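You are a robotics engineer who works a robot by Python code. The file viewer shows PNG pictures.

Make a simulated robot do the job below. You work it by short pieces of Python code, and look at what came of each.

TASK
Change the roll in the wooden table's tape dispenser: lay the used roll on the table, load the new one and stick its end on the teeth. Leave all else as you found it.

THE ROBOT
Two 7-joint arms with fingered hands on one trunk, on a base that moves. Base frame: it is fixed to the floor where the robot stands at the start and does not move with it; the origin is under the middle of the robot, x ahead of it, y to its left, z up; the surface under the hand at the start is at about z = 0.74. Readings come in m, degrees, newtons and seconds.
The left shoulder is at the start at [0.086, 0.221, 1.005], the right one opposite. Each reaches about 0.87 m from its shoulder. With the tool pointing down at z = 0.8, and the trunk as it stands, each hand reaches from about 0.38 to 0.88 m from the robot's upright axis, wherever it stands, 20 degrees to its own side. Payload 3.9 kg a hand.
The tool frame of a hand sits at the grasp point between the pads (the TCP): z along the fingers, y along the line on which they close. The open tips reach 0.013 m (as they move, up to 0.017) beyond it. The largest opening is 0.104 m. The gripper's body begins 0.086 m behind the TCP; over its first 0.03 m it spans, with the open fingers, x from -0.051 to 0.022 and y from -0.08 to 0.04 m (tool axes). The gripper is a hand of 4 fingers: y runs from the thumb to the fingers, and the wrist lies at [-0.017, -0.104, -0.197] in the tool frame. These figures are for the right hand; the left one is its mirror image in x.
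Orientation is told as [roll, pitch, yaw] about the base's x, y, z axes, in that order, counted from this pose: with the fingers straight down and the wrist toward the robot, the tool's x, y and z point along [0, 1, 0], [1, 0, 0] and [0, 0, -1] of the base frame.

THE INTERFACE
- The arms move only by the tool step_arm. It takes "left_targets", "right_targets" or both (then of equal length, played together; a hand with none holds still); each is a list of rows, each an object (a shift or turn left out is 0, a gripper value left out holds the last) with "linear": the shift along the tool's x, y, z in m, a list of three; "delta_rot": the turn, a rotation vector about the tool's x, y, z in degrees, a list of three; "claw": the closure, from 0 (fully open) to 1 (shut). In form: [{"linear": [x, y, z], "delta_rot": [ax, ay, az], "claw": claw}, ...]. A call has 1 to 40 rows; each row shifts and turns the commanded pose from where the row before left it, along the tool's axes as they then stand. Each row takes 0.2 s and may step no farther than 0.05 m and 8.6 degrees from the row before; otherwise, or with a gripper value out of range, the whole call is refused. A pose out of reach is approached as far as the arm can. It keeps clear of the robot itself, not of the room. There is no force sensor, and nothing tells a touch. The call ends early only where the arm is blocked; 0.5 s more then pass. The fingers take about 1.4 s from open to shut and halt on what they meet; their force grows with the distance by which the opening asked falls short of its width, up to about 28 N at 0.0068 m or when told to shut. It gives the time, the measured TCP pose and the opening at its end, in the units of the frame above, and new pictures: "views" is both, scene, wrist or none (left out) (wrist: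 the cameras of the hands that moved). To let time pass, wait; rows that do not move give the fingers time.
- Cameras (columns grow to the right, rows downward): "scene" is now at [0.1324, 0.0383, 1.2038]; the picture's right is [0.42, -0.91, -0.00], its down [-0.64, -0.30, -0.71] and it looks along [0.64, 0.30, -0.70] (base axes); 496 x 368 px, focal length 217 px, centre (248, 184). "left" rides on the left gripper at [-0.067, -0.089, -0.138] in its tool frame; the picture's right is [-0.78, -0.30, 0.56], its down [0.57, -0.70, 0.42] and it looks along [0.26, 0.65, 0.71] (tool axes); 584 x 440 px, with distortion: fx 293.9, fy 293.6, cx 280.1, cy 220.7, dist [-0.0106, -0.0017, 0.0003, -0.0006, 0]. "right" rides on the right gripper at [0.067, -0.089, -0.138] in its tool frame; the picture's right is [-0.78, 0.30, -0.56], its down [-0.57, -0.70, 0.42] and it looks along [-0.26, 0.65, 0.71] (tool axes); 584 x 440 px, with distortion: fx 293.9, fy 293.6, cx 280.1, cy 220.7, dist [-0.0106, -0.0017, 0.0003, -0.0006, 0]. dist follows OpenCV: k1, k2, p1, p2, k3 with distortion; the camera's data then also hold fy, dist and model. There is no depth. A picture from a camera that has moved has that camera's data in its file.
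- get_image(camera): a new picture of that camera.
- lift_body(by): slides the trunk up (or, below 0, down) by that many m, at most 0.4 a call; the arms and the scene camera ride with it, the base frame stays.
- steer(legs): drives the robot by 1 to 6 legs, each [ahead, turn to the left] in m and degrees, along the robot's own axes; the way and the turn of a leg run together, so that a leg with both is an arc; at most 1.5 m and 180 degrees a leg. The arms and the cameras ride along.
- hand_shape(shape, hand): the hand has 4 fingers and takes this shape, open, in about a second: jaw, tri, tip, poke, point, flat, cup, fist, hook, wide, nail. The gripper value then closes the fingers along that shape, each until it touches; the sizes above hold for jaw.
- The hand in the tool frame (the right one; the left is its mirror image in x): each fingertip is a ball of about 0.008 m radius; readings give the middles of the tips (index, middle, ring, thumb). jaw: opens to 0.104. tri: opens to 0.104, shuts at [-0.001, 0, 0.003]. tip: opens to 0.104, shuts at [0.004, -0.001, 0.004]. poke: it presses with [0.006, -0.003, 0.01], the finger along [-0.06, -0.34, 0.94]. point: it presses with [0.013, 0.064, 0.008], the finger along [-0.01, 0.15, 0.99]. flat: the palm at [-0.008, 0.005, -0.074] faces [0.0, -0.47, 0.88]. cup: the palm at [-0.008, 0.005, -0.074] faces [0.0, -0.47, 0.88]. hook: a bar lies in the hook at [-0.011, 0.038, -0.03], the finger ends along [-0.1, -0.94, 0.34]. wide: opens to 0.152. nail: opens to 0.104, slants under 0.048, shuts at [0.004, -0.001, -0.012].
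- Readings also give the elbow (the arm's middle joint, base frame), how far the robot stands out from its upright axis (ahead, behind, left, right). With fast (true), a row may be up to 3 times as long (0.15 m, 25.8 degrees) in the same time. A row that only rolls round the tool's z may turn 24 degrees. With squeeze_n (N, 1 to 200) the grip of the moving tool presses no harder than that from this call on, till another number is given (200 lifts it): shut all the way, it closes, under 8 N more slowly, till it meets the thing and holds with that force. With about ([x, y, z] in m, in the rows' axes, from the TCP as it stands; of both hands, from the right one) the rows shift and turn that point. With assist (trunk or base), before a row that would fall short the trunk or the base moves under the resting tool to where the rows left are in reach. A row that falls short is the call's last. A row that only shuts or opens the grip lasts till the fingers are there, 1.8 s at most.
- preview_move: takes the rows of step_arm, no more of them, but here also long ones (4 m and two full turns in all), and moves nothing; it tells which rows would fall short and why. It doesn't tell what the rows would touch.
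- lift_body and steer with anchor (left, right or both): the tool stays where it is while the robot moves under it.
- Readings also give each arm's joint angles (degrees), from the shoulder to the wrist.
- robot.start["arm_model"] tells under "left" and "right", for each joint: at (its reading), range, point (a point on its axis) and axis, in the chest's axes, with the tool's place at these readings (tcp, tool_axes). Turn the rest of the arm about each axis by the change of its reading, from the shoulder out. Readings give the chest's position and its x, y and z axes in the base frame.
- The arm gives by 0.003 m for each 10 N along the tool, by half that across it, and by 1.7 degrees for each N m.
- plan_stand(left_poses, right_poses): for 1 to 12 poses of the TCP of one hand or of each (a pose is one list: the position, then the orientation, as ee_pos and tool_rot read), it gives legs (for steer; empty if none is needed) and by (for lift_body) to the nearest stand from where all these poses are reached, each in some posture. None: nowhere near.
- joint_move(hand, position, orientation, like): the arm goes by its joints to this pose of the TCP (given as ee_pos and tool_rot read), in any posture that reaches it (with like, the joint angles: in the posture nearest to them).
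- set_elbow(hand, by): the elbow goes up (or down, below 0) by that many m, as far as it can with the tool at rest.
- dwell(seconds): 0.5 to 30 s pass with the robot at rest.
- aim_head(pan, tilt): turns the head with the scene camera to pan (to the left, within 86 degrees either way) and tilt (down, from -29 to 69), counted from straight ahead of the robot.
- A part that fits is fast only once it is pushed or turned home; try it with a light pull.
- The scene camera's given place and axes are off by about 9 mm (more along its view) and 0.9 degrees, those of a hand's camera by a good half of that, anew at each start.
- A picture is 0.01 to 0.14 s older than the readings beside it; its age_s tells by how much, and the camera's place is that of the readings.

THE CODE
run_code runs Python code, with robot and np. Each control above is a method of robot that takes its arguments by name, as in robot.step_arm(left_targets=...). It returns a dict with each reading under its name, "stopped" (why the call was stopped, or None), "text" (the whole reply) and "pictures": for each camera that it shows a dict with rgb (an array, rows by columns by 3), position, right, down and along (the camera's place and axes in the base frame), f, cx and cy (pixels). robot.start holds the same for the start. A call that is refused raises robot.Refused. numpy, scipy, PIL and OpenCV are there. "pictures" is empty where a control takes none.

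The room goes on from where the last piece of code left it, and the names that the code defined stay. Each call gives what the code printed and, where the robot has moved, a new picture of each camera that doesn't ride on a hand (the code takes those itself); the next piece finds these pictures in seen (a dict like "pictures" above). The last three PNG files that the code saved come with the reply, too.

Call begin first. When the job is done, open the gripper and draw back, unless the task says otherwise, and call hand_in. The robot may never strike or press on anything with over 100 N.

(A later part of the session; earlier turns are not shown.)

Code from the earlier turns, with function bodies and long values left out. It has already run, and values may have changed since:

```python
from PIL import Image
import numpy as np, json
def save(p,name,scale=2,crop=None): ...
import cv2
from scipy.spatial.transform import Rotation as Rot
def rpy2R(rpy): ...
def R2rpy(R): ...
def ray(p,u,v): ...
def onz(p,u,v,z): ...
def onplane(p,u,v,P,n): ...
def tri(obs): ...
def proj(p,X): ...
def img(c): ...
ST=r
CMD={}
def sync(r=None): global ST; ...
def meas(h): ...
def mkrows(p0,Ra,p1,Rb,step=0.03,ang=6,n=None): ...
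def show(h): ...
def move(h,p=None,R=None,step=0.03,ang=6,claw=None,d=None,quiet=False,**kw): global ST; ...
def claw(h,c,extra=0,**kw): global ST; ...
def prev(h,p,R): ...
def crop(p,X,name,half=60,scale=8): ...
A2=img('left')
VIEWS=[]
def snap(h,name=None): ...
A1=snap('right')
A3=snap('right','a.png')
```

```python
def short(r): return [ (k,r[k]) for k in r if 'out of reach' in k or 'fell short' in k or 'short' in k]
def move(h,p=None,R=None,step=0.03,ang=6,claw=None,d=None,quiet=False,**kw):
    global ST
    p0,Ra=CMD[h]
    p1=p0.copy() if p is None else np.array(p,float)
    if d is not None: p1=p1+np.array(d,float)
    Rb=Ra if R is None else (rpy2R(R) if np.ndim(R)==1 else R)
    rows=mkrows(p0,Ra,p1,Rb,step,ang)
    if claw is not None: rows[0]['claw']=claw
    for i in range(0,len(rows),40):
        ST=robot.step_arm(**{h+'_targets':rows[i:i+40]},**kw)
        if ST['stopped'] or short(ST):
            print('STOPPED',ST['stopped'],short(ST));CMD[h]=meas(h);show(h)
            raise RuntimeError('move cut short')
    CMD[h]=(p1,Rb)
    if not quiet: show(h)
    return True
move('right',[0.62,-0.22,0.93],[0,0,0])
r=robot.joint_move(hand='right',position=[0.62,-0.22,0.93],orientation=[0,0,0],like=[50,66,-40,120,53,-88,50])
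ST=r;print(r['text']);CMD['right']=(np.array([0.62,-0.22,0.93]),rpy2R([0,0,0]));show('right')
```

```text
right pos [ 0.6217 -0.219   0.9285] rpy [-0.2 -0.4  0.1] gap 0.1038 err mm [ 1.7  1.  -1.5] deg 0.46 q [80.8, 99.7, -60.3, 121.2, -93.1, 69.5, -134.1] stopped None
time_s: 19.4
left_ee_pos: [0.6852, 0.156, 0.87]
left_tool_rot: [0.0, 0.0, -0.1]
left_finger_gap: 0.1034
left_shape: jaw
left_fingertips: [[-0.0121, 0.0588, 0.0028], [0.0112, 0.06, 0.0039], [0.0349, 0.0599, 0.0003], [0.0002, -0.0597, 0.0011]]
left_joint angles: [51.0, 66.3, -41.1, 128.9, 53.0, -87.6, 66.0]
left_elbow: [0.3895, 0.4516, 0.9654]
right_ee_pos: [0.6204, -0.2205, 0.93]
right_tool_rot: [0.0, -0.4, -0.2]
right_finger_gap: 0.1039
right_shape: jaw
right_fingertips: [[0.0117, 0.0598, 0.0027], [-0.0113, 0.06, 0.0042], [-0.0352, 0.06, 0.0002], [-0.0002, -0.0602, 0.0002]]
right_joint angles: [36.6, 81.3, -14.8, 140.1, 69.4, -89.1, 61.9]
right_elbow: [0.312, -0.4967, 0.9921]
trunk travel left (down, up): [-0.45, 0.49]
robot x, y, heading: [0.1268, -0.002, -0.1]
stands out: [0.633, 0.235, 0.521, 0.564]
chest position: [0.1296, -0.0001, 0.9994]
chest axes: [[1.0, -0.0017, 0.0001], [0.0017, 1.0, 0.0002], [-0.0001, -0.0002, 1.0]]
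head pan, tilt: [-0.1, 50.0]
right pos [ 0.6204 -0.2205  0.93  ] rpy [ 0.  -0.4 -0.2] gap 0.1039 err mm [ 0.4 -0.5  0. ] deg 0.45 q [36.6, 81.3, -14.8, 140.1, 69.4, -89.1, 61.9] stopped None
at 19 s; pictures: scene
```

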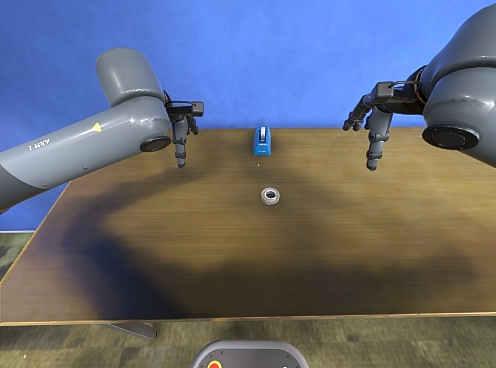

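```python
move('left',[0.62,0.30,0.92],[0,0,0])
poses=[([0.70,-0.13,0.86],[0,0,0]),([0.76,-0.12,0.84],[0,0,-35]),([0.76,-0.10,0.86],[0,0,-70]),([0.74,-0.08,0.88],[0,0,0]),([0.78,-0.06,0.86],[0,0,45]),([0.83,-0.04,0.85],[0,0,90])]
ims=[]
for P,Rr in poses:
    move('right',P,Rr,step=0.03,ang=7)
    p=snap('right');ims.append(p['rgb'])
def sheet(ims,name,cols=3,scale=1):
    h,w=ims[0].shape[:2];rows=(len(ims)+cols-1)//cols
    S=np.zeros((rows*h,cols*w,3),np.uint8)
    for i,m in enumerate(ims): S[i//cols*h:(i//cols+1)*h,i%cols*w:(i%cols+1)*w]=m
    Image.fromarray(S).resize((int(cols*w*scale),int(rows*h*scale)),Image.BICUBIC).save(name)
sheet(ims,'a.png')
crop(p,[0.83,-0.04,0.78],'b.png',80,6)
```

```text
left pos [0.6198 0.2988 0.9193] rpy [ 0.   0.  -0.2] gap 0.1034 err mm [-0.2 -1.2 -0.7] deg 0.2 q [3.2, 92.8, 13.8, 136.3, 76.5, -74.7, 50.1] stopped None
right pos [ 0.7001 -0.1285  0.858 ] rpy [-0.2 -0.2 -0.1] gap 0.1039 err mm [ 0.1  1.5 -2. ] deg 0.3 q [53.2, 58.5, -44.6, 124.3, 47.8, -89.8, 66.5] stopped None
right pos [ 0.7597 -0.12    0.8405] rpy [ -0.2   0.  -35.1] gap 0.1039 err mm [-0.3  0.   0.5] deg 0.22 q [63.8, 42.4, -53.9, 103.1, 39.4, -106.9, 93.1] stopped None
right pos [ 0.7604 -0.1007  0.8598] rpy [  0.1   0.  -70.1] gap 0.1039 err mm [ 0.4 -0.7 -0.2] deg 0.14 q [87.9, 38.0, -74.8, 88.4, 67.7, -115.1, 132.3] stopped None
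right pos [ 0.7407 -0.0793  0.8792] rpy [-0.3 -0.3  0.1] gap 0.1039 err mm [ 0.7  0.7 -0.8] deg 0.44 q [86.5, 61.6, -76.3, 114.8, 61.8, -74.5, 77.2] stopped None
right pos [ 0.7788 -0.0593  0.86  ] rpy [ 0.3 -0.1 45. ] gap 0.1039 err mm [-1.2  0.7  0. ] deg 0.32 q [82.7, 57.5, -71.5, 97.7, 87.0, -53.7, 15.1] stopped None
right pos [ 0.8296 -0.0388  0.8497] rpy [ 0.2 -0.1 90.1] gap 0.1039 err mm [-0.4  1.2 -0.3] deg 0.25 q [86.9, 27.2, -58.0, 41.2, 111.1, -80.8, -60.3] stopped None
b.png box (151, 227, 311, 387) scale 6
at 32 s; pictures: scene, a.png, b.png
```

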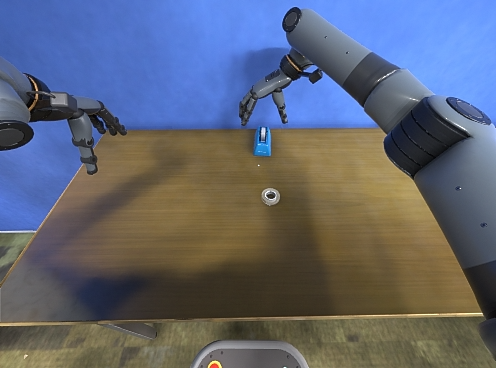

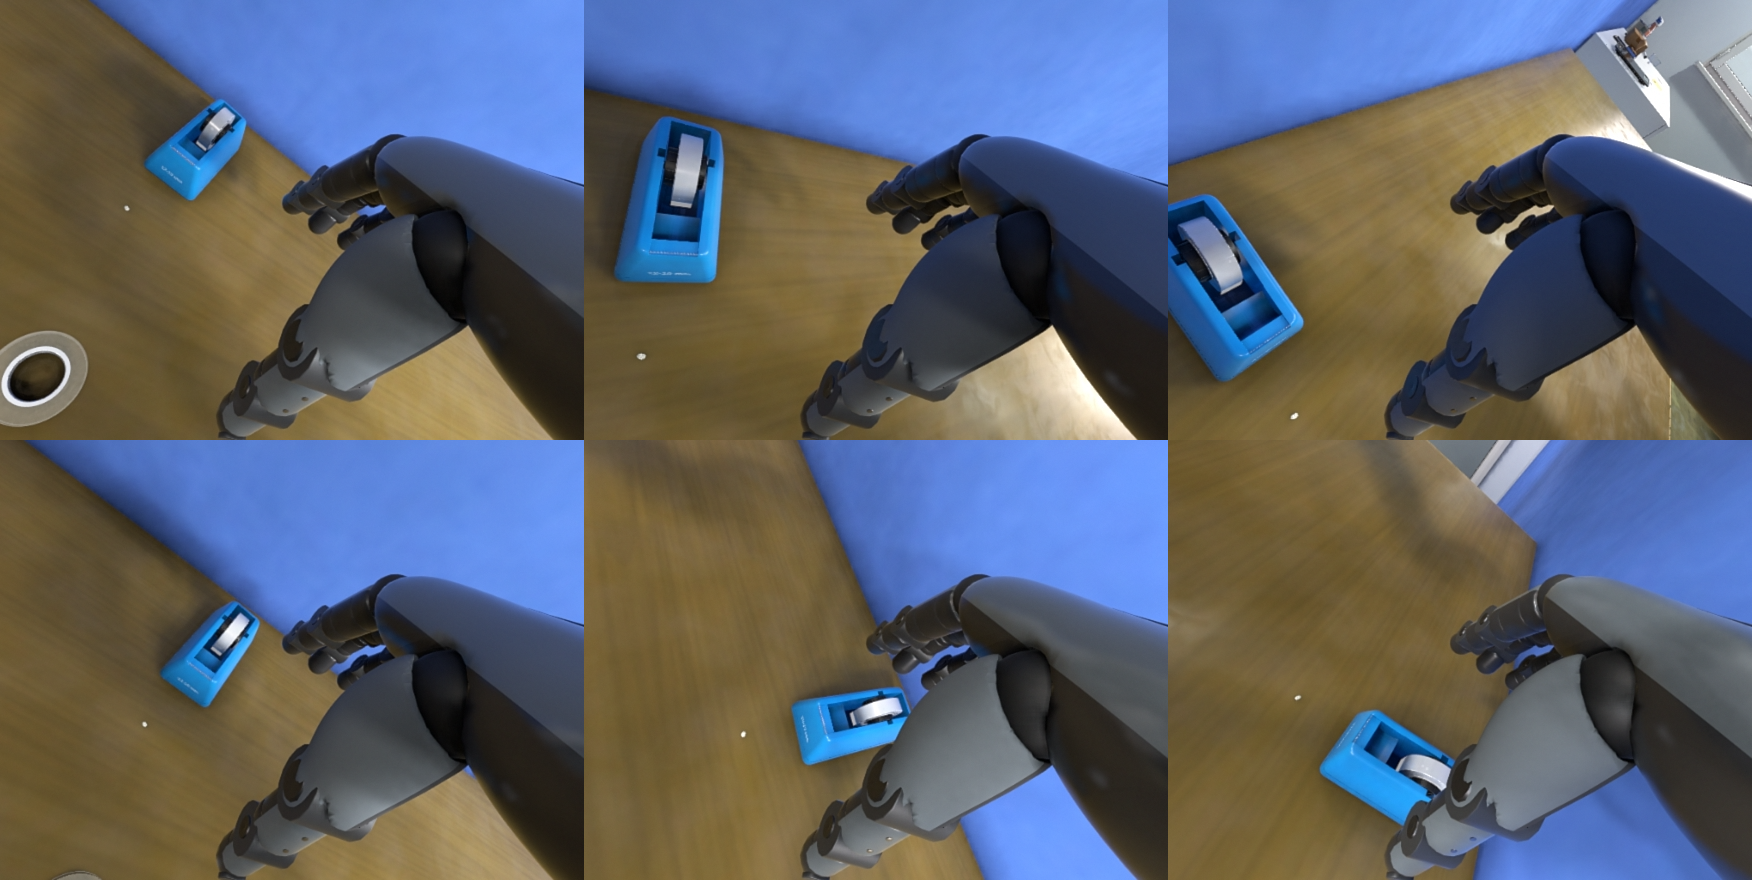

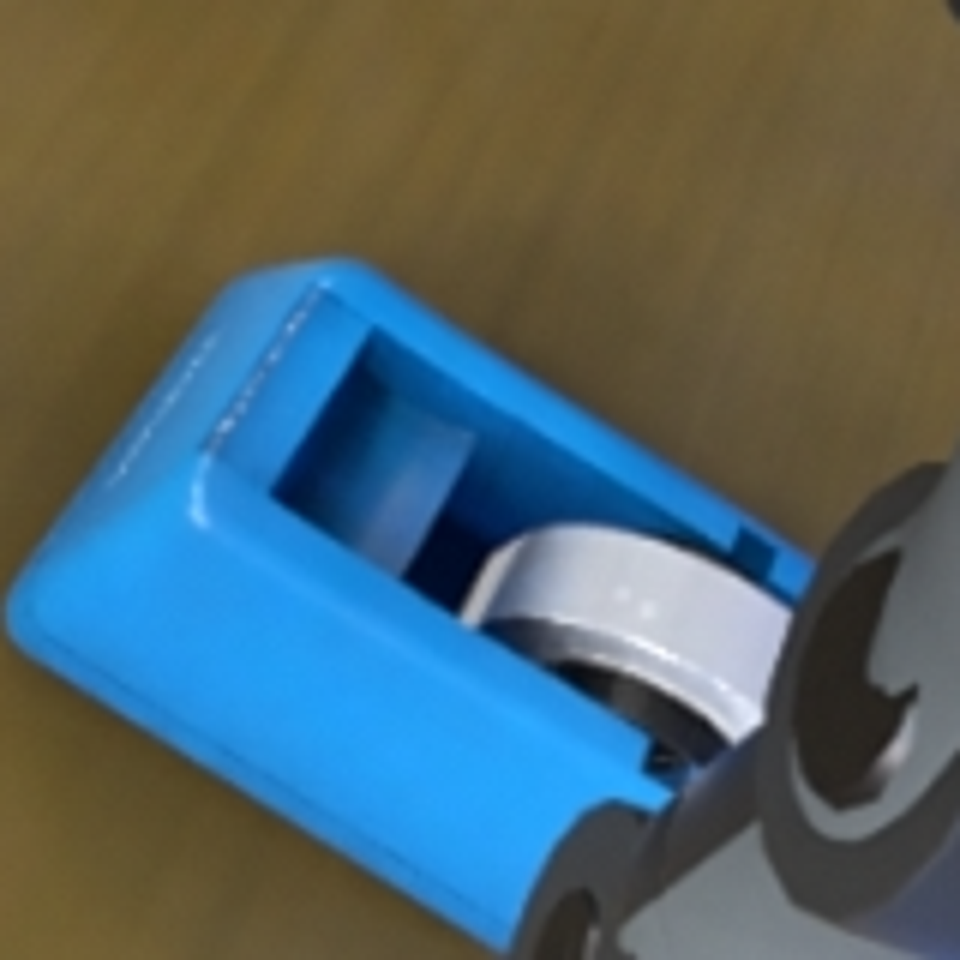

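```python
move('right',[0.76,-0.08,0.90],[0,0,45])
poses=[([0.72,-0.14,0.84],[0,25,0]),([0.78,-0.15,0.84],[-25,0,0]),([0.76,-0.08,0.86],[20,-20,10]),([0.66,-0.13,0.80],[0,0,0]),([0.62,-0.14,0.78],[0,0,-10]),([0.66,-0.09,0.80],[0,0,50])]
ims=[]
for P,Rr in poses:
    try:
        move('right',P,Rr,step=0.03,ang=7)
    except RuntimeError as e:
        print(e)
    p=snap('right');ims.append(p['rgb'])
sheet(ims,'a.png')
crop(VIEWS[-2],[0.625,-0.055,0.745],'b.png',80,6)
crop(VIEWS[-1],[0.625,-0.055,0.745],'c.png',80,6)
```

```text
right pos [ 0.7582 -0.0801  0.9001] rpy [ 0.1  0.2 44.8] gap 0.1039 err mm [-1.8 -0.1  0.1] deg 0.3 q [82.4, 63.2, -66.9, 103.1, 89.3, -58.1, 15.2] stopped None
right pos [ 0.7207 -0.1398  0.8386] rpy [ 0.1 25.3 -0.1] gap 0.1039 err mm [ 0.7  0.2 -1.4] deg 0.34 q [87.1, 61.5, -77.4, 100.7, 89.4, -80.0, 57.9] stopped None
right pos [ 0.7803 -0.1506  0.8404] rpy [-24.8  -0.3   0.1] gap 0.1039 err mm [ 0.3 -0.6  0.4] deg 0.37 q [90.8, 54.7, -89.7, 103.9, 53.7, -82.2, 66.2] stopped None
right pos [ 0.7601 -0.0792  0.8596] rpy [ 20.2 -19.9  10.1] gap 0.1039 err mm [ 0.1  0.8 -0.4] deg 0.27 q [68.3, 74.1, -76.1, 119.5, 31.3, -33.5, 88.7] stopped None
right pos [ 0.6595 -0.1299  0.8001] rpy [ 0.1 -0.1 -0.1] gap 0.1039 err mm [-0.5  0.1  0.1] deg 0.17 q [76.4, 76.3, -83.1, 134.6, 47.6, -68.5, 87.0] stopped None
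right pos [ 0.6195 -0.1397  0.7802] rpy [ 0.3 -0.2 -9.9] gap 0.1039 err mm [-0.5  0.3  0.2] deg 0.37 q [73.7, 77.3, -85.7, 141.6, 41.5, -76.8, 100.9] stopped None
right pos [ 0.6591 -0.0906  0.7975] rpy [-0.2 -0.2 49.8] gap 0.1039 err mm [-0.9 -0.6 -2.5] deg 0.35 q [79.5, 77.0, -83.0, 127.3, 76.0, -40.6, 24.8] stopped None
b.png box (52, 155, 212, 315) scale 6
c.png box (107, 178, 267, 338) scale 6
at 45 s; pictures: scene, a.png, b.png, c.png
```

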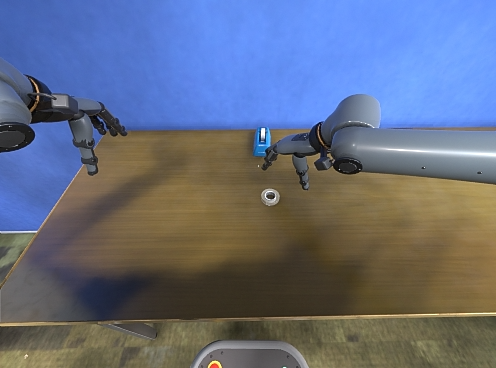

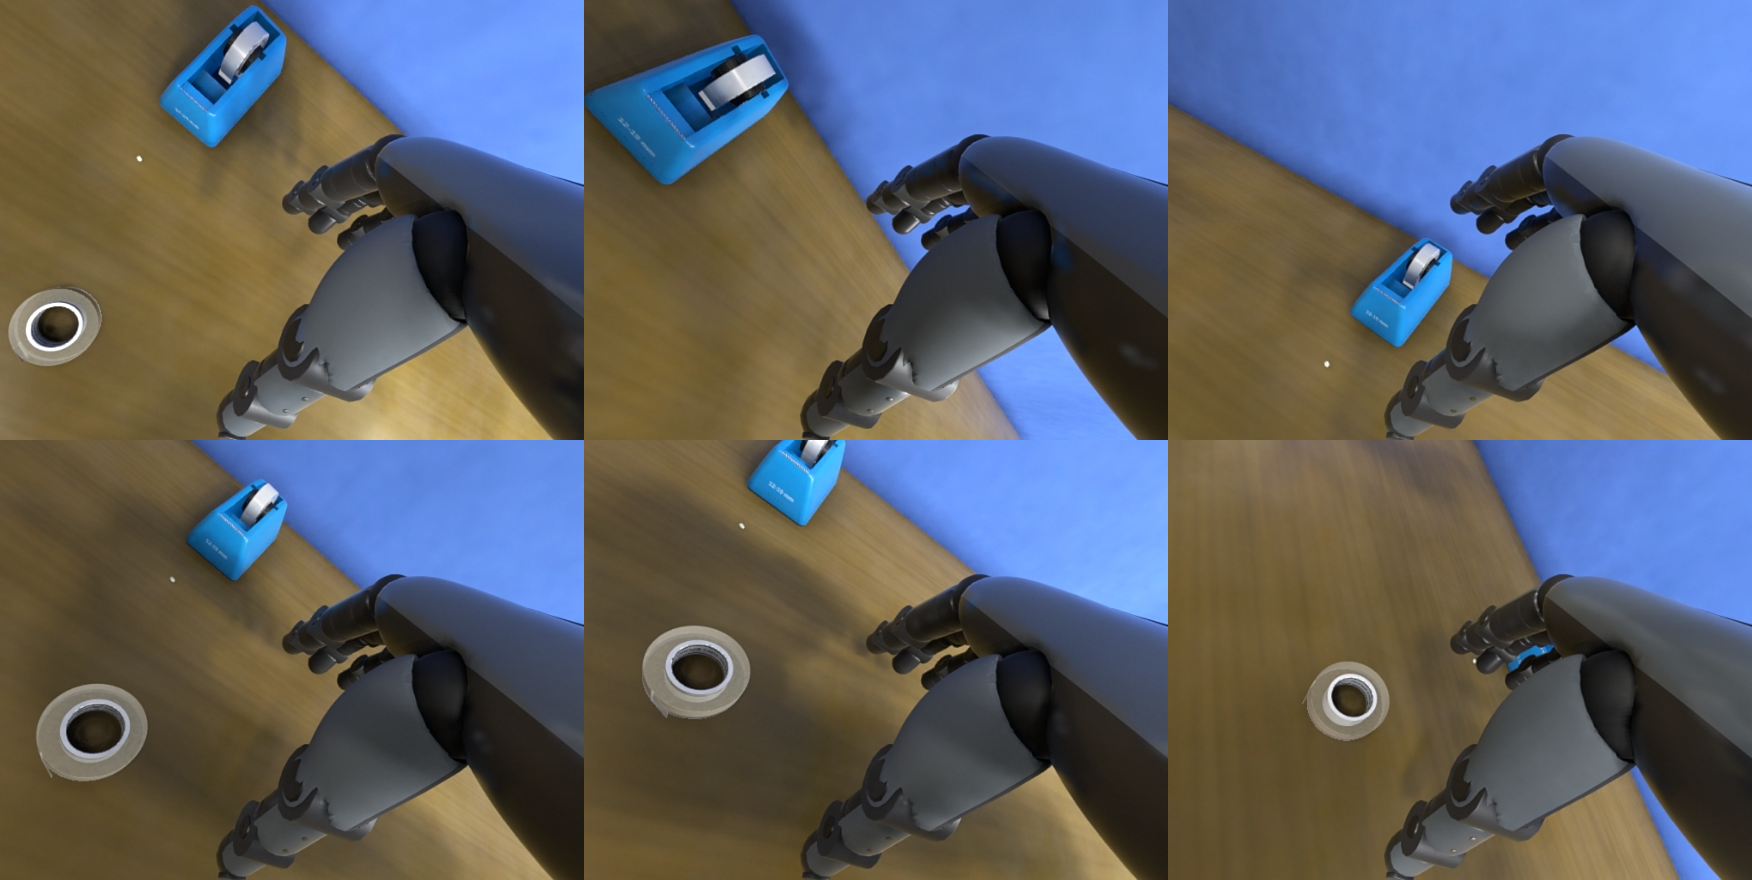

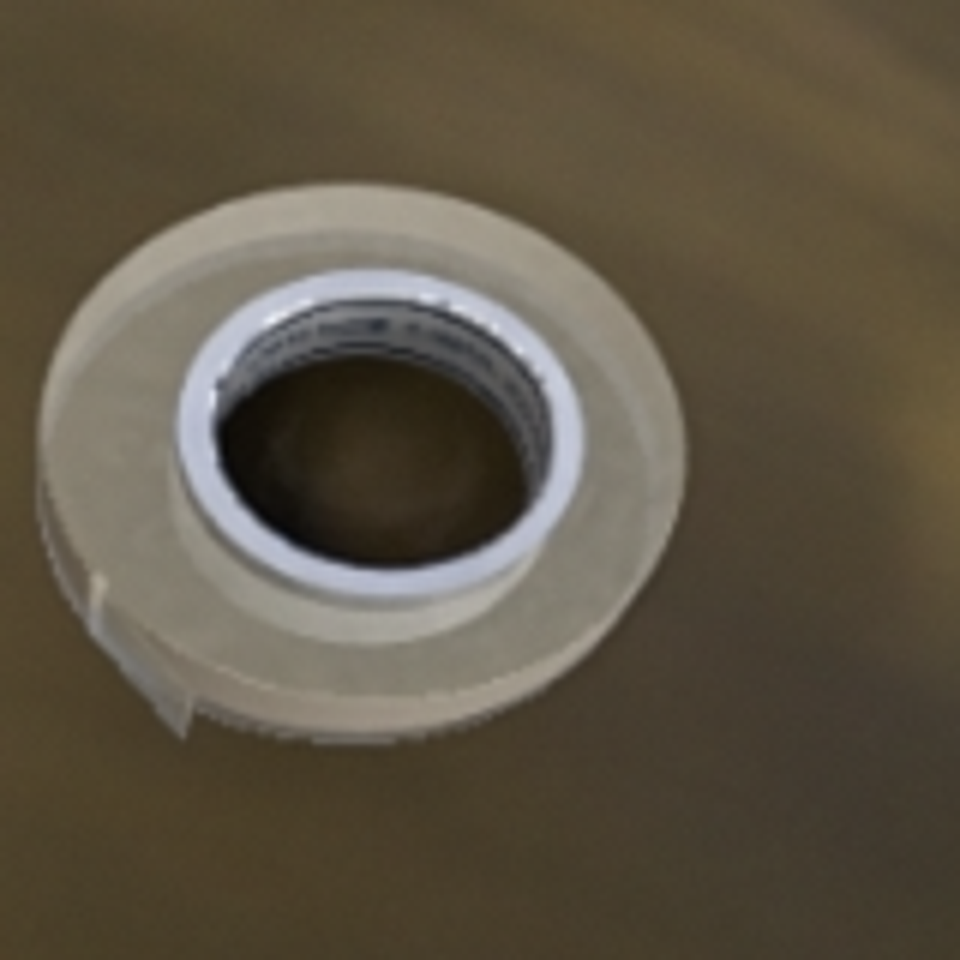

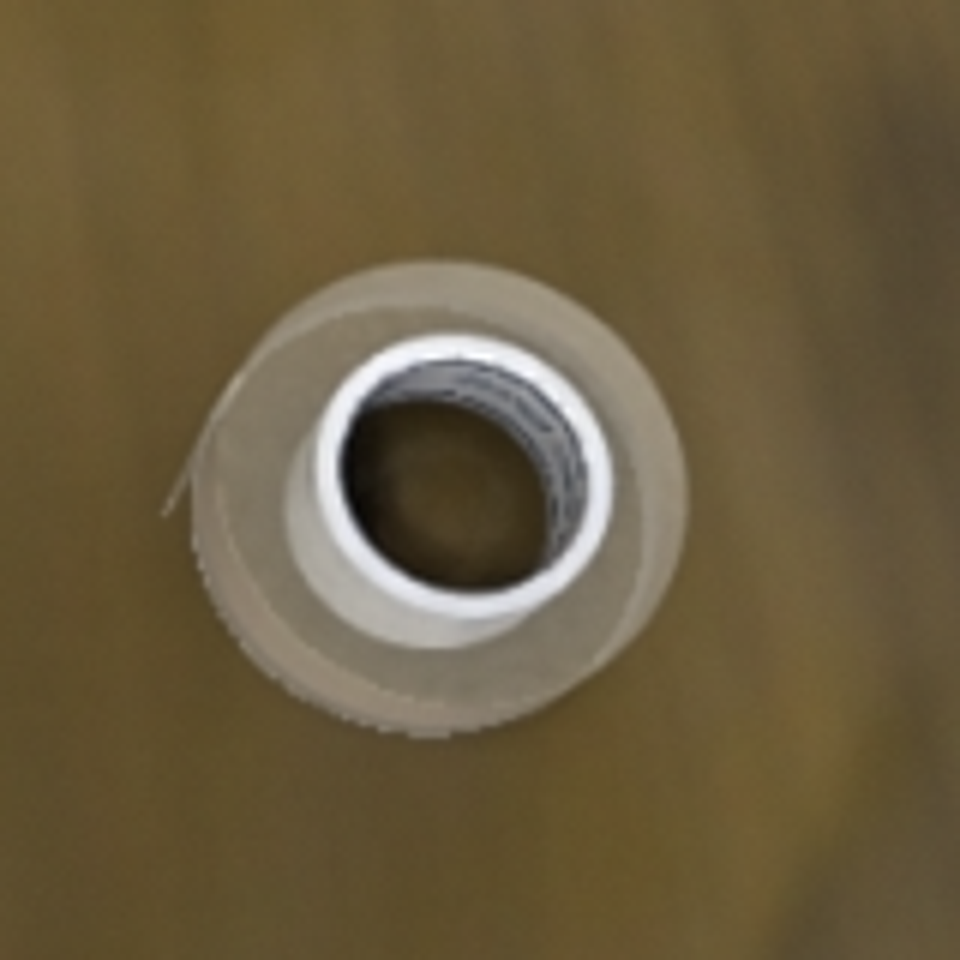

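```python
from scipy.optimize import least_squares
def finddot(p,X=[0.744,-0.022,0.745],win=22):
    u,v=proj(p,X)[0];u=int(u);v=int(v)
    if not(8<u<576 and 8<v<432): return None
    a=p['rgb'].astype(float);x0=max(0,u-win);y0=max(0,v-win)
    w=a[y0:v+win,x0:u+win]
    s=w.min(2);s=s-np.median(s)
    j,i=np.unravel_index(cv2.GaussianBlur(s,(0,0),1).argmax(),s.shape)
    if s[j,i]<70: return None
    yy,xx=np.mgrid[:s.shape[0],:s.shape[1]]
    m=((yy-j)**2+(xx-i)**2<49)*np.clip(s-0.3*s[j,i],0,None)
    return x0+(m*xx).sum()/m.sum(),y0+(m*yy).sum()/m.sum()
def camloc(p):
    P,R=p['meas'];Rc=np.array([p['right'],p['down'],p['along']]).T
    return R.T@(p['position']-P),R.T@Rc
for i,p in enumerate(VIEWS):
    p['dot']=finddot(p);c,Rc=camloc(p)
    print(i,p['hand'],p['dot'],c,Rc[:,2])
```

```text
0 right (np.float64(27.249477708138862), np.float64(248.01369071431748)) [ 0.068  -0.0896 -0.1378] [-0.2666  0.6487  0.7128]
1 left (np.float64(490.78001752848377), np.float64(150.36546888694127)) [-0.0668 -0.0901 -0.1361] [0.2648 0.6475 0.7145]
2 right (np.float64(35.658693851086056), np.float64(279.08886567486763)) [ 0.0657 -0.0885 -0.1375] [-0.2648  0.6486  0.7136]
3 right (np.float64(128.29651436646256), np.float64(295.17198539802166)) [ 0.0667 -0.0914 -0.1369] [-0.2673  0.6501  0.7113]
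4 right (np.float64(126.44581794830631), np.float64(207.82260394926953)) [ 0.0657 -0.0889 -0.1394] [-0.2645  0.6479  0.7144]
5 right (np.float64(57.00581564408258), np.float64(356.0139575457982)) [ 0.0655 -0.0882 -0.1376] [-0.2629  0.6485  0.7143]
6 right (np.float64(126.0927902134305), np.float64(415.746160853722)) [ 0.0659 -0.0908 -0.1377] [-0.2651  0.6475  0.7145]
7 right (np.float64(144.23802120141343), np.float64(283.90289752650176)) [ 0.0667 -0.0884 -0.1379] [-0.2638  0.6472  0.7153]
8 right (np.float64(158.8008665131074), np.float64(293.88993089832184)) [ 0.0667 -0.0881 -0.1371] [-0.265   0.6496  0.7126]
9 right (np.float64(129.18287335568738), np.float64(257.193835439773)) [ 0.0674 -0.0886 -0.1375] [-0.266   0.6479  0.7138]
10 right (np.float64(138.93534309791332), np.float64(158.29208467094702)) [ 0.0662 -0.0901 -0.1381] [-0.267   0.6492  0.7122]
11 right None [ 0.0697 -0.0878 -0.138 ] [-0.2675  0.6461  0.7148]
12 right (np.float64(158.43236596163305), np.float64(363.60304968027543)) [ 0.0672 -0.0894 -0.1379] [-0.2648  0.6482  0.714 ]
13 right (np.float64(172.0650713685978), np.float64(139.12594458438286)) [ 0.0655 -0.0896 -0.1361] [-0.2645  0.6486  0.7137]
14 right (np.float64(157.5665718542598), np.float64(85.44033590681295)) [ 0.0671 -0.0885 -0.1382] [-0.2647  0.6476  0.7145]
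15 right (np.float64(305.9800422634421), np.float64(220.53580652735383)) [ 0.0669 -0.089  -0.138 ] [-0.2612  0.6491  0.7145]
at 45 s; pictures: none, as the robot has not moved
```

```python
NOM={}
rv=[p for p in VIEWS if p['hand']=='right']
NOM['right']=(np.array([0.067,-0.089,-0.138]),Rot.from_matrix([camloc(p)[1] for p in rv]).mean().as_matrix())
Mx=np.diag([-1,1,1.])
Rl=Mx@NOM['right'][1]@np.diag([-1,1,1.])
NOM['left']=(np.array([-0.067,-0.089,-0.138]),Rl)
print(NOM,camloc(VIEWS[1]))
def toolpose(p,w=(1,1,1)):
    c,Rc=NOM[p['hand']]
    Rw=Rot.from_matrix(np.array([p['right0'] if 'right0' in p else p['right'],p['down0'] if 'down0' in p else p['down'],p['along0'] if 'along0' in p else p['along']]).T).as_matrix()
    Rt=Rw@Rc.T;Pt=(p['position0'] if 'position0' in p else p['position'])-Rt@c
    Ps=[Pt,p['meas'][0]];Rs=[Rt,p['meas'][1]];ww=list(w[:2])
    if p.get('cmd') is not None and np.linalg.norm(p['cmd'][0]-Pt)<0.004: Ps.append(p['cmd'][0]);Rs.append(p['cmd'][1]);ww.append(w[2])
    return np.average(Ps,0,ww),Rot.from_matrix(Rs).mean(ww).as_matrix()
def camfrom(p,P,R,x):
    c,Rc=NOM[p['hand']]
    Rw=R@Rc@Rot.from_rotvec(x[3:6]).as_matrix()
    q=dict(p);q['position']=P+R@(c+x[:3]);q['right'],q['down'],q['along']=Rw.T
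    return q
for w in [(1,1e-6,1e-6),(1e-6,1,1e-6),(1e-6,1e-6,1),(1,1,1e-6),(1,1,1),(1,1,3)]:
    use=[p for p in rv[:-1] if p['dot'] is not None]
    TP=[toolpose(p,w) for p in use]
    def res(x):
        o=[]
        for p,(P,R) in zip(use,TP): o+=list(proj(camfrom(p,P,R,x),x[6:9])[0]-p['dot'])
        return np.r_[o,x[:3]/0.004*0.7,x[3:6]/0.007*0.7]
    s=least_squares(res,np.r_[np.zeros(6),0.744,-0.022,0.745],x_scale=0.001)
    print(w,s.x[:3]*1000,np.degrees(s.x[3:6]),s.x[6:],'rms',np.sqrt(np.mean(s.fun[:-6]**2)))
print(s.fun[:-6].reshape(-1,2))
```

```text
{'right': (array([ 0.067, -0.089, -0.138]), array([[-0.7755, -0.573 , -0.265 ],
       [ 0.2965, -0.7012,  0.6483],
       [-0.5573,  0.4242,  0.7138]])), 'left': (array([-0.067, -0.089, -0.138]), array([[-0.7755,  0.573 ,  0.265 ],
       [-0.2965, -0.7012,  0.6483],
       [ 0.5573,  0.4242,  0.7138]]))} (array([-0.0668, -0.0901, -0.1361]), array([[-0.7764,  0.5719,  0.2648],
       [-0.2962, -0.702 ,  0.6475],
       [ 0.5562,  0.4244,  0.7145]]))
(1, 1e-06, 1e-06) [-4.7887 11.257   8.7307] [ 0.2634 -0.3462 -0.2295] [ 0.7514 -0.0246  0.7439] rms 1.1172267202688266
(1e-06, 1, 1e-06) [-2.9332 10.667   9.6186] [-0.0051  0.2553 -0.2301] [ 0.7517 -0.0249  0.7433] rms 0.7839505964005368
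(1e-06, 1e-06, 1) [-1.6109 17.5849  6.64  ] [-1.234  -0.4721 -0.551 ] [ 0.7522 -0.025   0.7429] rms 1.1785401913950244
(1, 1, 1e-06) [-3.8625 10.946   9.1866] [ 0.1343 -0.041  -0.2281] [ 0.7516 -0.0248  0.7436] rms 0.7185903798051659
(1, 1, 1) [-3.1505 13.151   8.3244] [-0.3202 -0.1917 -0.3313] [ 0.7518 -0.0248  0.7434] rms 0.686195729164595
(1, 1, 3) [-2.5531 14.921   7.6438] [-0.685  -0.3073 -0.4171] [ 0.752  -0.0249  0.7432] rms 0.8233817102759539
[[ 1.2492 -1.0557]
 [-0.1416 -0.9137]
 [ 1.0536  1.0552]
 [-0.5828  0.229 ]
 [ 0.3567  0.5201]
 [-0.7808 -0.3483]
 [ 0.5975  1.1361]
 [-1.01   -0.8665]
 [ 0.2554 -0.8044]
 [-0.6512  1.7181]
 [ 0.0271  1.0378]
 [-0.2786  0.0077]
 [-0.695  -1.0989]]
at 45 s; pictures: none, as the robot has not moved
```

```python
CAL={'right':np.r_[-0.0035,0.0115,0.009,np.radians([0,-0.08,-0.26])],'left':np.zeros(6)}
def cal(p):
    P,R=toolpose(p);q=camfrom(p,P,R,CAL[p['hand']]);q['P']=P;q['R']=R;return q
from PIL import ImageDraw
def overlay(q,name,box,scale,lines=(),pts=(),circ=()):
    im=Image.fromarray(q['rgb']).crop(box).resize(((box[2]-box[0])*scale,(box[3]-box[1])*scale),Image.BICUBIC)
    d=ImageDraw.Draw(im)
    T=lambda X:(proj(q,X)+0.5-np.array(box[:2]))*scale
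    for L,col in lines: d.line([tuple(t) for t in T(np.array(L))],fill=col,width=1)
    for X,col in pts:
        u,v=T(X)[0];d.line([u-5,v,u+5,v],fill=col);d.line([u,v-5,u,v+5],fill=col)
    if name: im.save(name)
    return im
def circle(C,n,r,k=48):
    n=np.array(n,float);n/=np.linalg.norm(n);a=np.cross(n,[0.3,0.5,0.81]);a/=np.linalg.norm(a);b=np.cross(n,a)
    t=np.linspace(0,2*np.pi,k+1);return np.array(C)+r*(np.outer(np.cos(t),a)+np.outer(np.sin(t),b))
p=VIEWS[4];q=cal(p);q0=camfrom(p,q['P'],q['R'],np.zeros(6))
tips=[q['P']+q['R']@np.array(t) for t in ST['right_fingertips']]
overlay(q,'a.png',(200,130,420,440),3,lines=[(circle(t,t-q['position'],0.008),'red') for t in tips])
overlay(q0,'b.png',(200,130,420,440),3,lines=[(circle(t,t-q0['position'],0.008),'red') for t in tips])
def rect(q,O,ex,ey,w,h,res=0.0002,grid=0.01,gain=1):
    # picture of plane: centre O, ex -> right, ey -> up
    nx=int(w/res);ny=int(h/res)
    xs=(np.arange(nx)-nx/2+0.5)*res;ys=-(np.arange(ny)-ny/2+0.5)*res
    X=np.array(O)+xs[None,:,None]*np.array(ex)+ys[:,None,None]*np.array(ey)
    uv=proj(q,X.reshape(-1,3)).reshape(ny,nx,2).astype(np.float32)
    m=cv2.remap(q['rgb'],uv[...,0],uv[...,1],cv2.INTER_CUBIC)
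    if gain!=1: m=(255*(m/255.)**(1/gain)).astype(np.uint8)
    m=np.ascontiguousarray(m)
    if grid:
        for gx in np.arange(-int(w/2/grid),int(w/2/grid)+1)*grid:
            for gy in np.arange(-int(h/2/grid),int(h/2/grid)+1)*grid:
                cv2.drawMarker(m,(int(round(nx/2+gx/res-0.5)),int(round(ny/2-gy/res-0.5))),(255,0,0) if (gx or gy) else (255,255,0),cv2.MARKER_CROSS,5 if (gx or gy) else 11,1)
    return m
sheet([rect(cal(VIEWS[i]),[0.835,-0.045,0.785],[0,-1,0],[1,0,0],0.07,0.11) for i in [0,3,5,6,9,11,10,7]],'c.png',4)
```

```text
at 45 s; pictures: a.png, b.png, c.png
```

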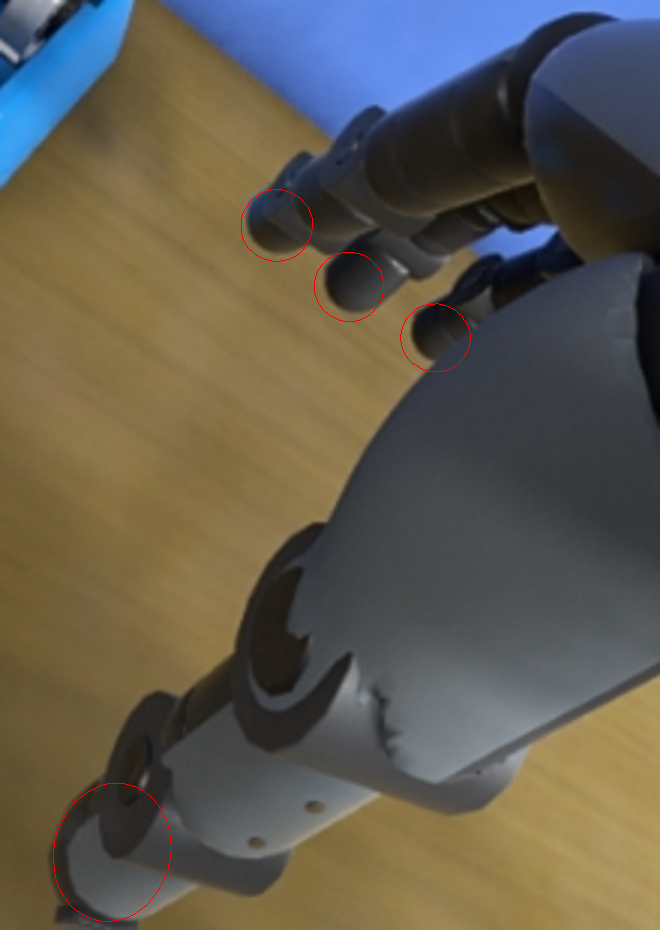

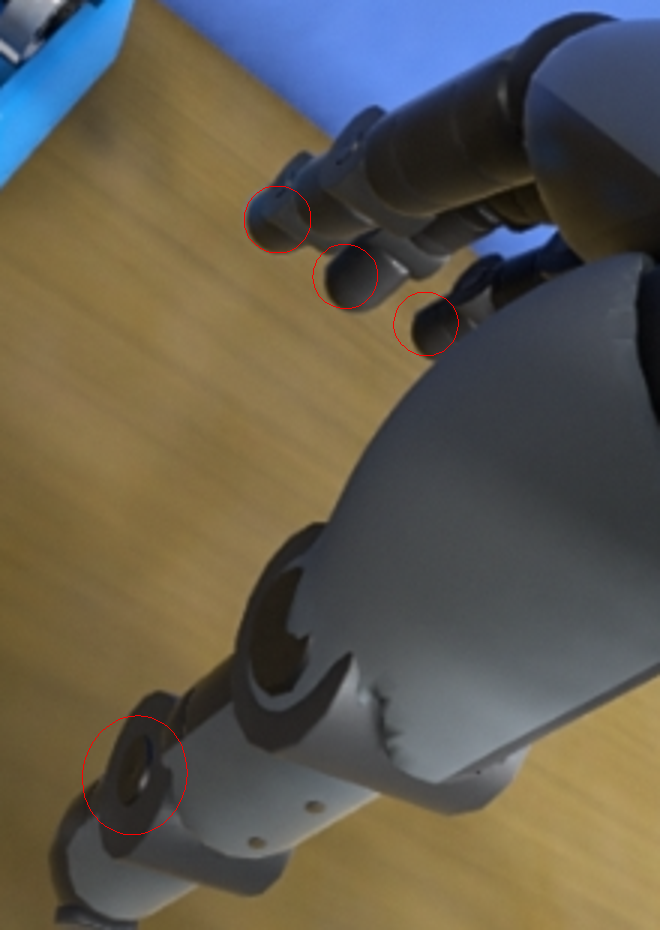

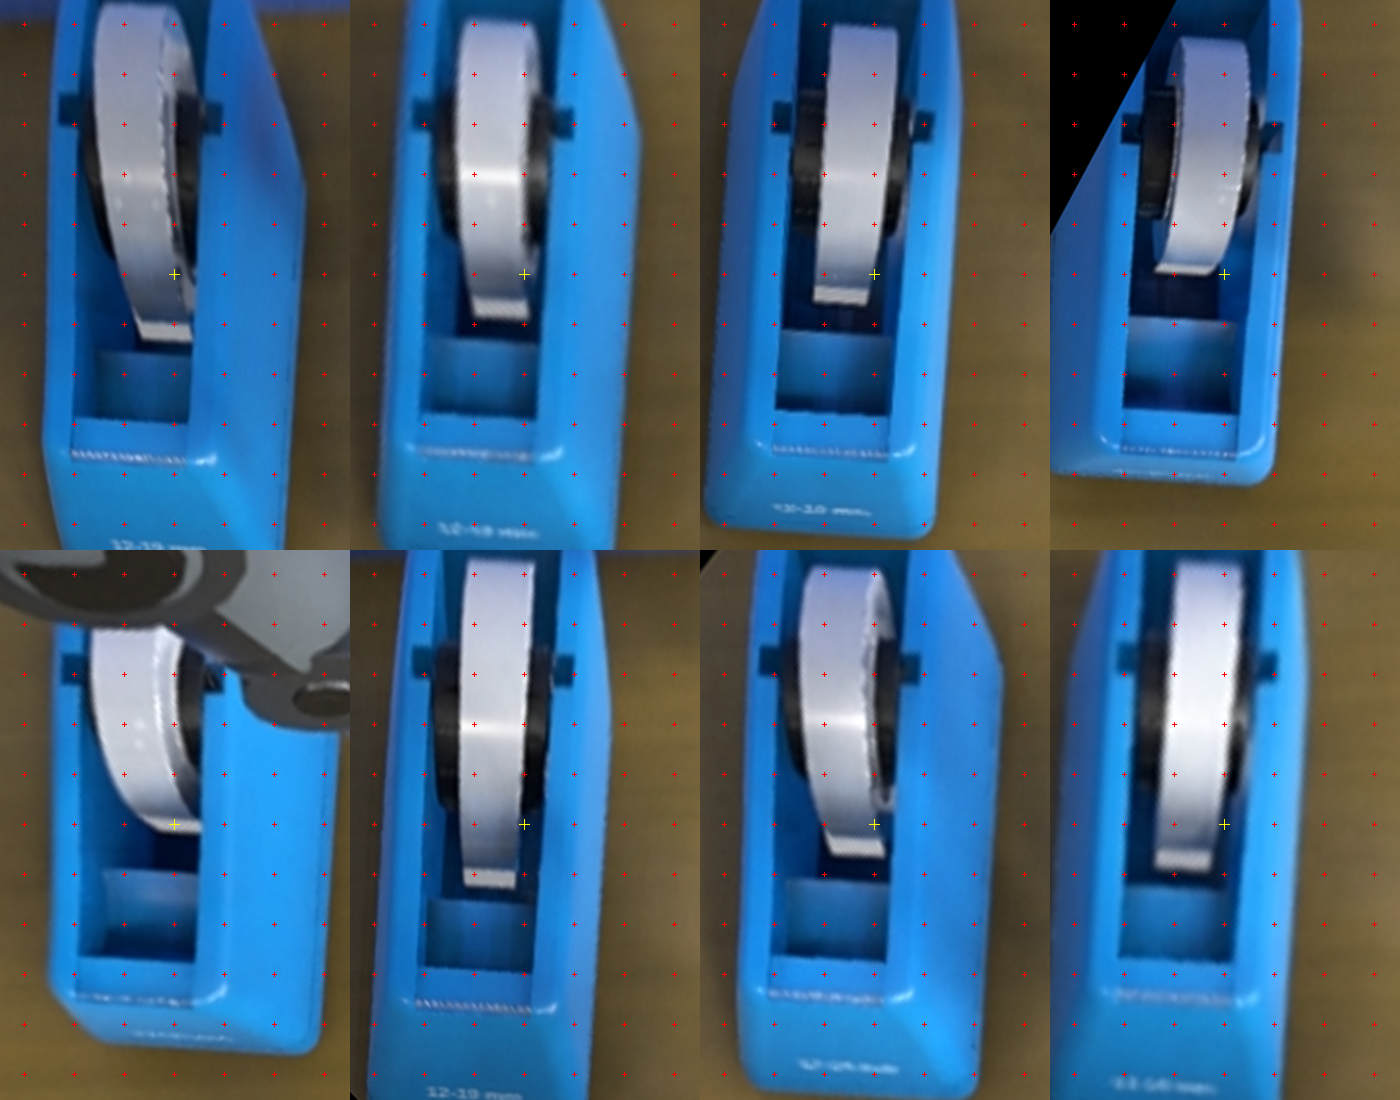

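```python
pk={0:dict(SL=(59,110),SR=(222,119),FL=(75,416),FR=(189,423)),3:dict(SL=(63,115),SR=(224,124),FL=(72,411),FR=(187,418)),
5:dict(SL=(73,117),SR=(233,127),FL=(76,408),FR=(190,415)),6:dict(SL=(71,128),SR=(232,137),FL=(75,407),FR=(188,414)),
9:dict(SL=(62,117),FL=(79,405),FR=(195,412)),11:dict(SL=(65,111),SR=(224,120),FL=(75,416),FR=(190,423)),10:dict(SL=(59,110),SR=(221,119),FL=(73,406),FR=(188,413)),7:dict(SL=(66,110),SR=(228,119),FL=(68,406),FR=(183,413))}
OBS=[]
for i,d in pk.items():
    q=cal(VIEWS[i])
    for k,(u,v) in d.items():
        X=np.array([0.835-(v-275)*0.0002,-0.045-(u-175)*0.0002,0.785]);OBS.append((i,k,proj(q,X)[0]))
for i,p in enumerate(VIEWS[:15]):
    if p['hand']=='right' and p['dot'] is not None: OBS.append((i,'dot',np.array(p['dot'])))
def bundle(OBS,hand,x0,fixed={},sp=0.0006,sr=0.002,spx=0.4):
    names=sorted({k for _,k,_ in OBS if k not in fixed});ids=sorted({i for i,_,_ in OBS})
    TP={i:toolpose(VIEWS[i]) for i in ids}
    X0=[tri([(cal(VIEWS[i]),*uv) for i,k2,uv in OBS if k2==k])[0] for k in names]
    def unpack(x): return x[:6],{**dict(zip(names,x[6:6+3*len(names)].reshape(-1,3))),**fixed},dict(zip(ids,x[6+3*len(names):].reshape(-1,6)))
    def res(x):
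        c,Pn,D=unpack(x);qs={i:camfrom(VIEWS[i],TP[i][0]+D[i][:3],Rot.from_rotvec(D[i][3:]).as_matrix()@TP[i][1],c) for i in ids}
        o=[(proj(qs[i],Pn[k])[0]-uv)/spx for i,k,uv in OBS]
        return np.r_[np.ravel(o),c[:3]/0.01,c[3:]/0.007,np.ravel([np.r_[d[:3]/sp,d[3:]/sr] for d in D.values()])]
    s=least_squares(res,np.r_[x0,np.ravel(X0),np.zeros(6*len(ids))],x_scale=0.001)
    c,Pn,D=unpack(s.x);cov=np.linalg.inv(s.jac.T@s.jac)
    print('cal',c[:3]*1000,np.degrees(c[3:]),'sd',np.sqrt(np.diag(cov))[:3]*1000,'px rms',spx*np.sqrt(np.mean(s.fun[:2*len(OBS)]**2)))
    for j,k in enumerate(names): print(k,Pn[k],np.sqrt(np.diag(cov))[6+3*j:9+3*j]*1000)
    return c,Pn,D
c,PN,DD=bundle(OBS,'right',CAL['right'])
print({i:np.round(np.r_[d[:3]*1000,np.degrees(d[3:])],2) for i,d in DD.items()})
```

```text
cal [-4.1998 12.5356  8.6615] [-0.1172 -0.3026 -0.1747] sd [0.7612 0.6811 0.9758] px rms 0.24540245736226105
FL [ 0.8088 -0.0251  0.7844] [0.4193 0.407  1.1371]
FR [ 0.8075 -0.0481  0.784 ] [0.4067 0.3815 1.135 ]
SL [ 0.8633 -0.0242  0.79  ] [0.5823 0.4881 1.1483]
SR [ 0.8613 -0.0554  0.7901] [0.602  0.4634 1.1656]
dot [ 0.7519 -0.0248  0.7433] [0.364  0.3648 1.1301]
{0: array([ 0.61, -0.08,  0.16,  0.01,  0.  ,  0.  ]), 2: array([ 0.27,  0.13,  0.08,  0.02, -0.02, -0.02]), 3: array([ 0.35, -0.64,  0.07, -0.04, -0.03,  0.01]), 4: array([-0.2 ,  0.11, -0.09,  0.  ,  0.02,  0.02]), 5: array([ 0.27,  0.41, -0.25, -0.05, -0.05,  0.14]), 6: array([ 0.22,  0.18,  0.06, -0.  , -0.04, -0.01]), 7: array([-0.53, -0.92,  0.22, -0.05,  0.02,  0.  ]), 8: array([-0.19,  0.5 ,  0.03,  0.04,  0.02, -0.  ]), 9: array([-0.33,  0.44, -0.35,  0.05,  0.01, -0.02]), 10: array([-0.63, -0.22,  0.05, -0.  ,  0.06,  0.01]), 11: array([ 0.19,  0.01, -0.01,  0.01,  0.02, -0.18]), 12: array([-0.11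, -0.48, -0.19, -0.04,  0.01,  0.01]), 13: array([ 0.05,  0.3 ,  0.11,  0.02, -0.01,  0.01]), 14: array([ 0.04,  0.27,  0.11,  0.01, -0.01,  0.02])}
at 45 s; pictures: none, as the robot has not moved
```

```python
CAL['right']=c
for i,d in DD.items(): VIEWS[i]['D']=d
def cal(p):
    P,R=toolpose(p)
    if 'D' in p: P=P+p['D'][:3];R=Rot.from_rotvec(p['D'][3:]).as_matrix()@R
    q=camfrom(p,P,R,CAL[p['hand']]);q['P']=P;q['R']=R;return q
O=(PN['SL']+PN['SR'])/2;F=(PN['FL']+PN['FR'])/2
ex=O-F;ex[2]=0;ex/=np.linalg.norm(ex);ey=np.array([-ex[1],ex[0],0]);ez=np.array([0,0,1.])
print(O,ex,np.degrees(np.arctan2(ex[1],ex[0])),np.linalg.norm((O-F)[:2]))
def Dp(a,b,z): return np.array([O[0],O[1],0])+a*ex+b*ey+z*ez
sheet([rect(cal(VIEWS[i]),Dp(-0.02,0,0.79),-ey,ex,0.06,0.12,res=0.00015,gain=1.5) for i in [5,6,11,3]],'a.png',4)
# side views rectified on the planes of the roll's faces
sheet([rect(cal(VIEWS[0]),Dp(-0.02,-0.006,0.78),ex,ez,0.1,0.06,res=0.00015,gain=1.5),rect(cal(VIEWS[9]),Dp(-0.02,-0.006,0.78),ex,ez,0.1,0.06,res=0.00015,gain=1.5),rect(cal(VIEWS[10]),Dp(-0.02,-0.006,0.78),ex,ez,0.1,0.06,res=0.00015,gain=1.5),rect(cal(VIEWS[6]),Dp(-0.02,0.006,0.78),ex,ez,0.1,0.06,res=0.00015,gain=1.5)],'b.png',2)
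sheet([rect(cal(VIEWS[i]),[0.63,-0.055,0.7545],[0,-1,0],[1,0,0],0.08,0.08,res=0.00016) for i in [10,13,14,15]],'c.png',2)
```

```text
[ 0.8623 -0.0398  0.79  ] [ 0.9982 -0.0592  0.    ] -3.3934997913328537 0.05420220996790194
at 45 s; pictures: a.png, b.png, c.png
```

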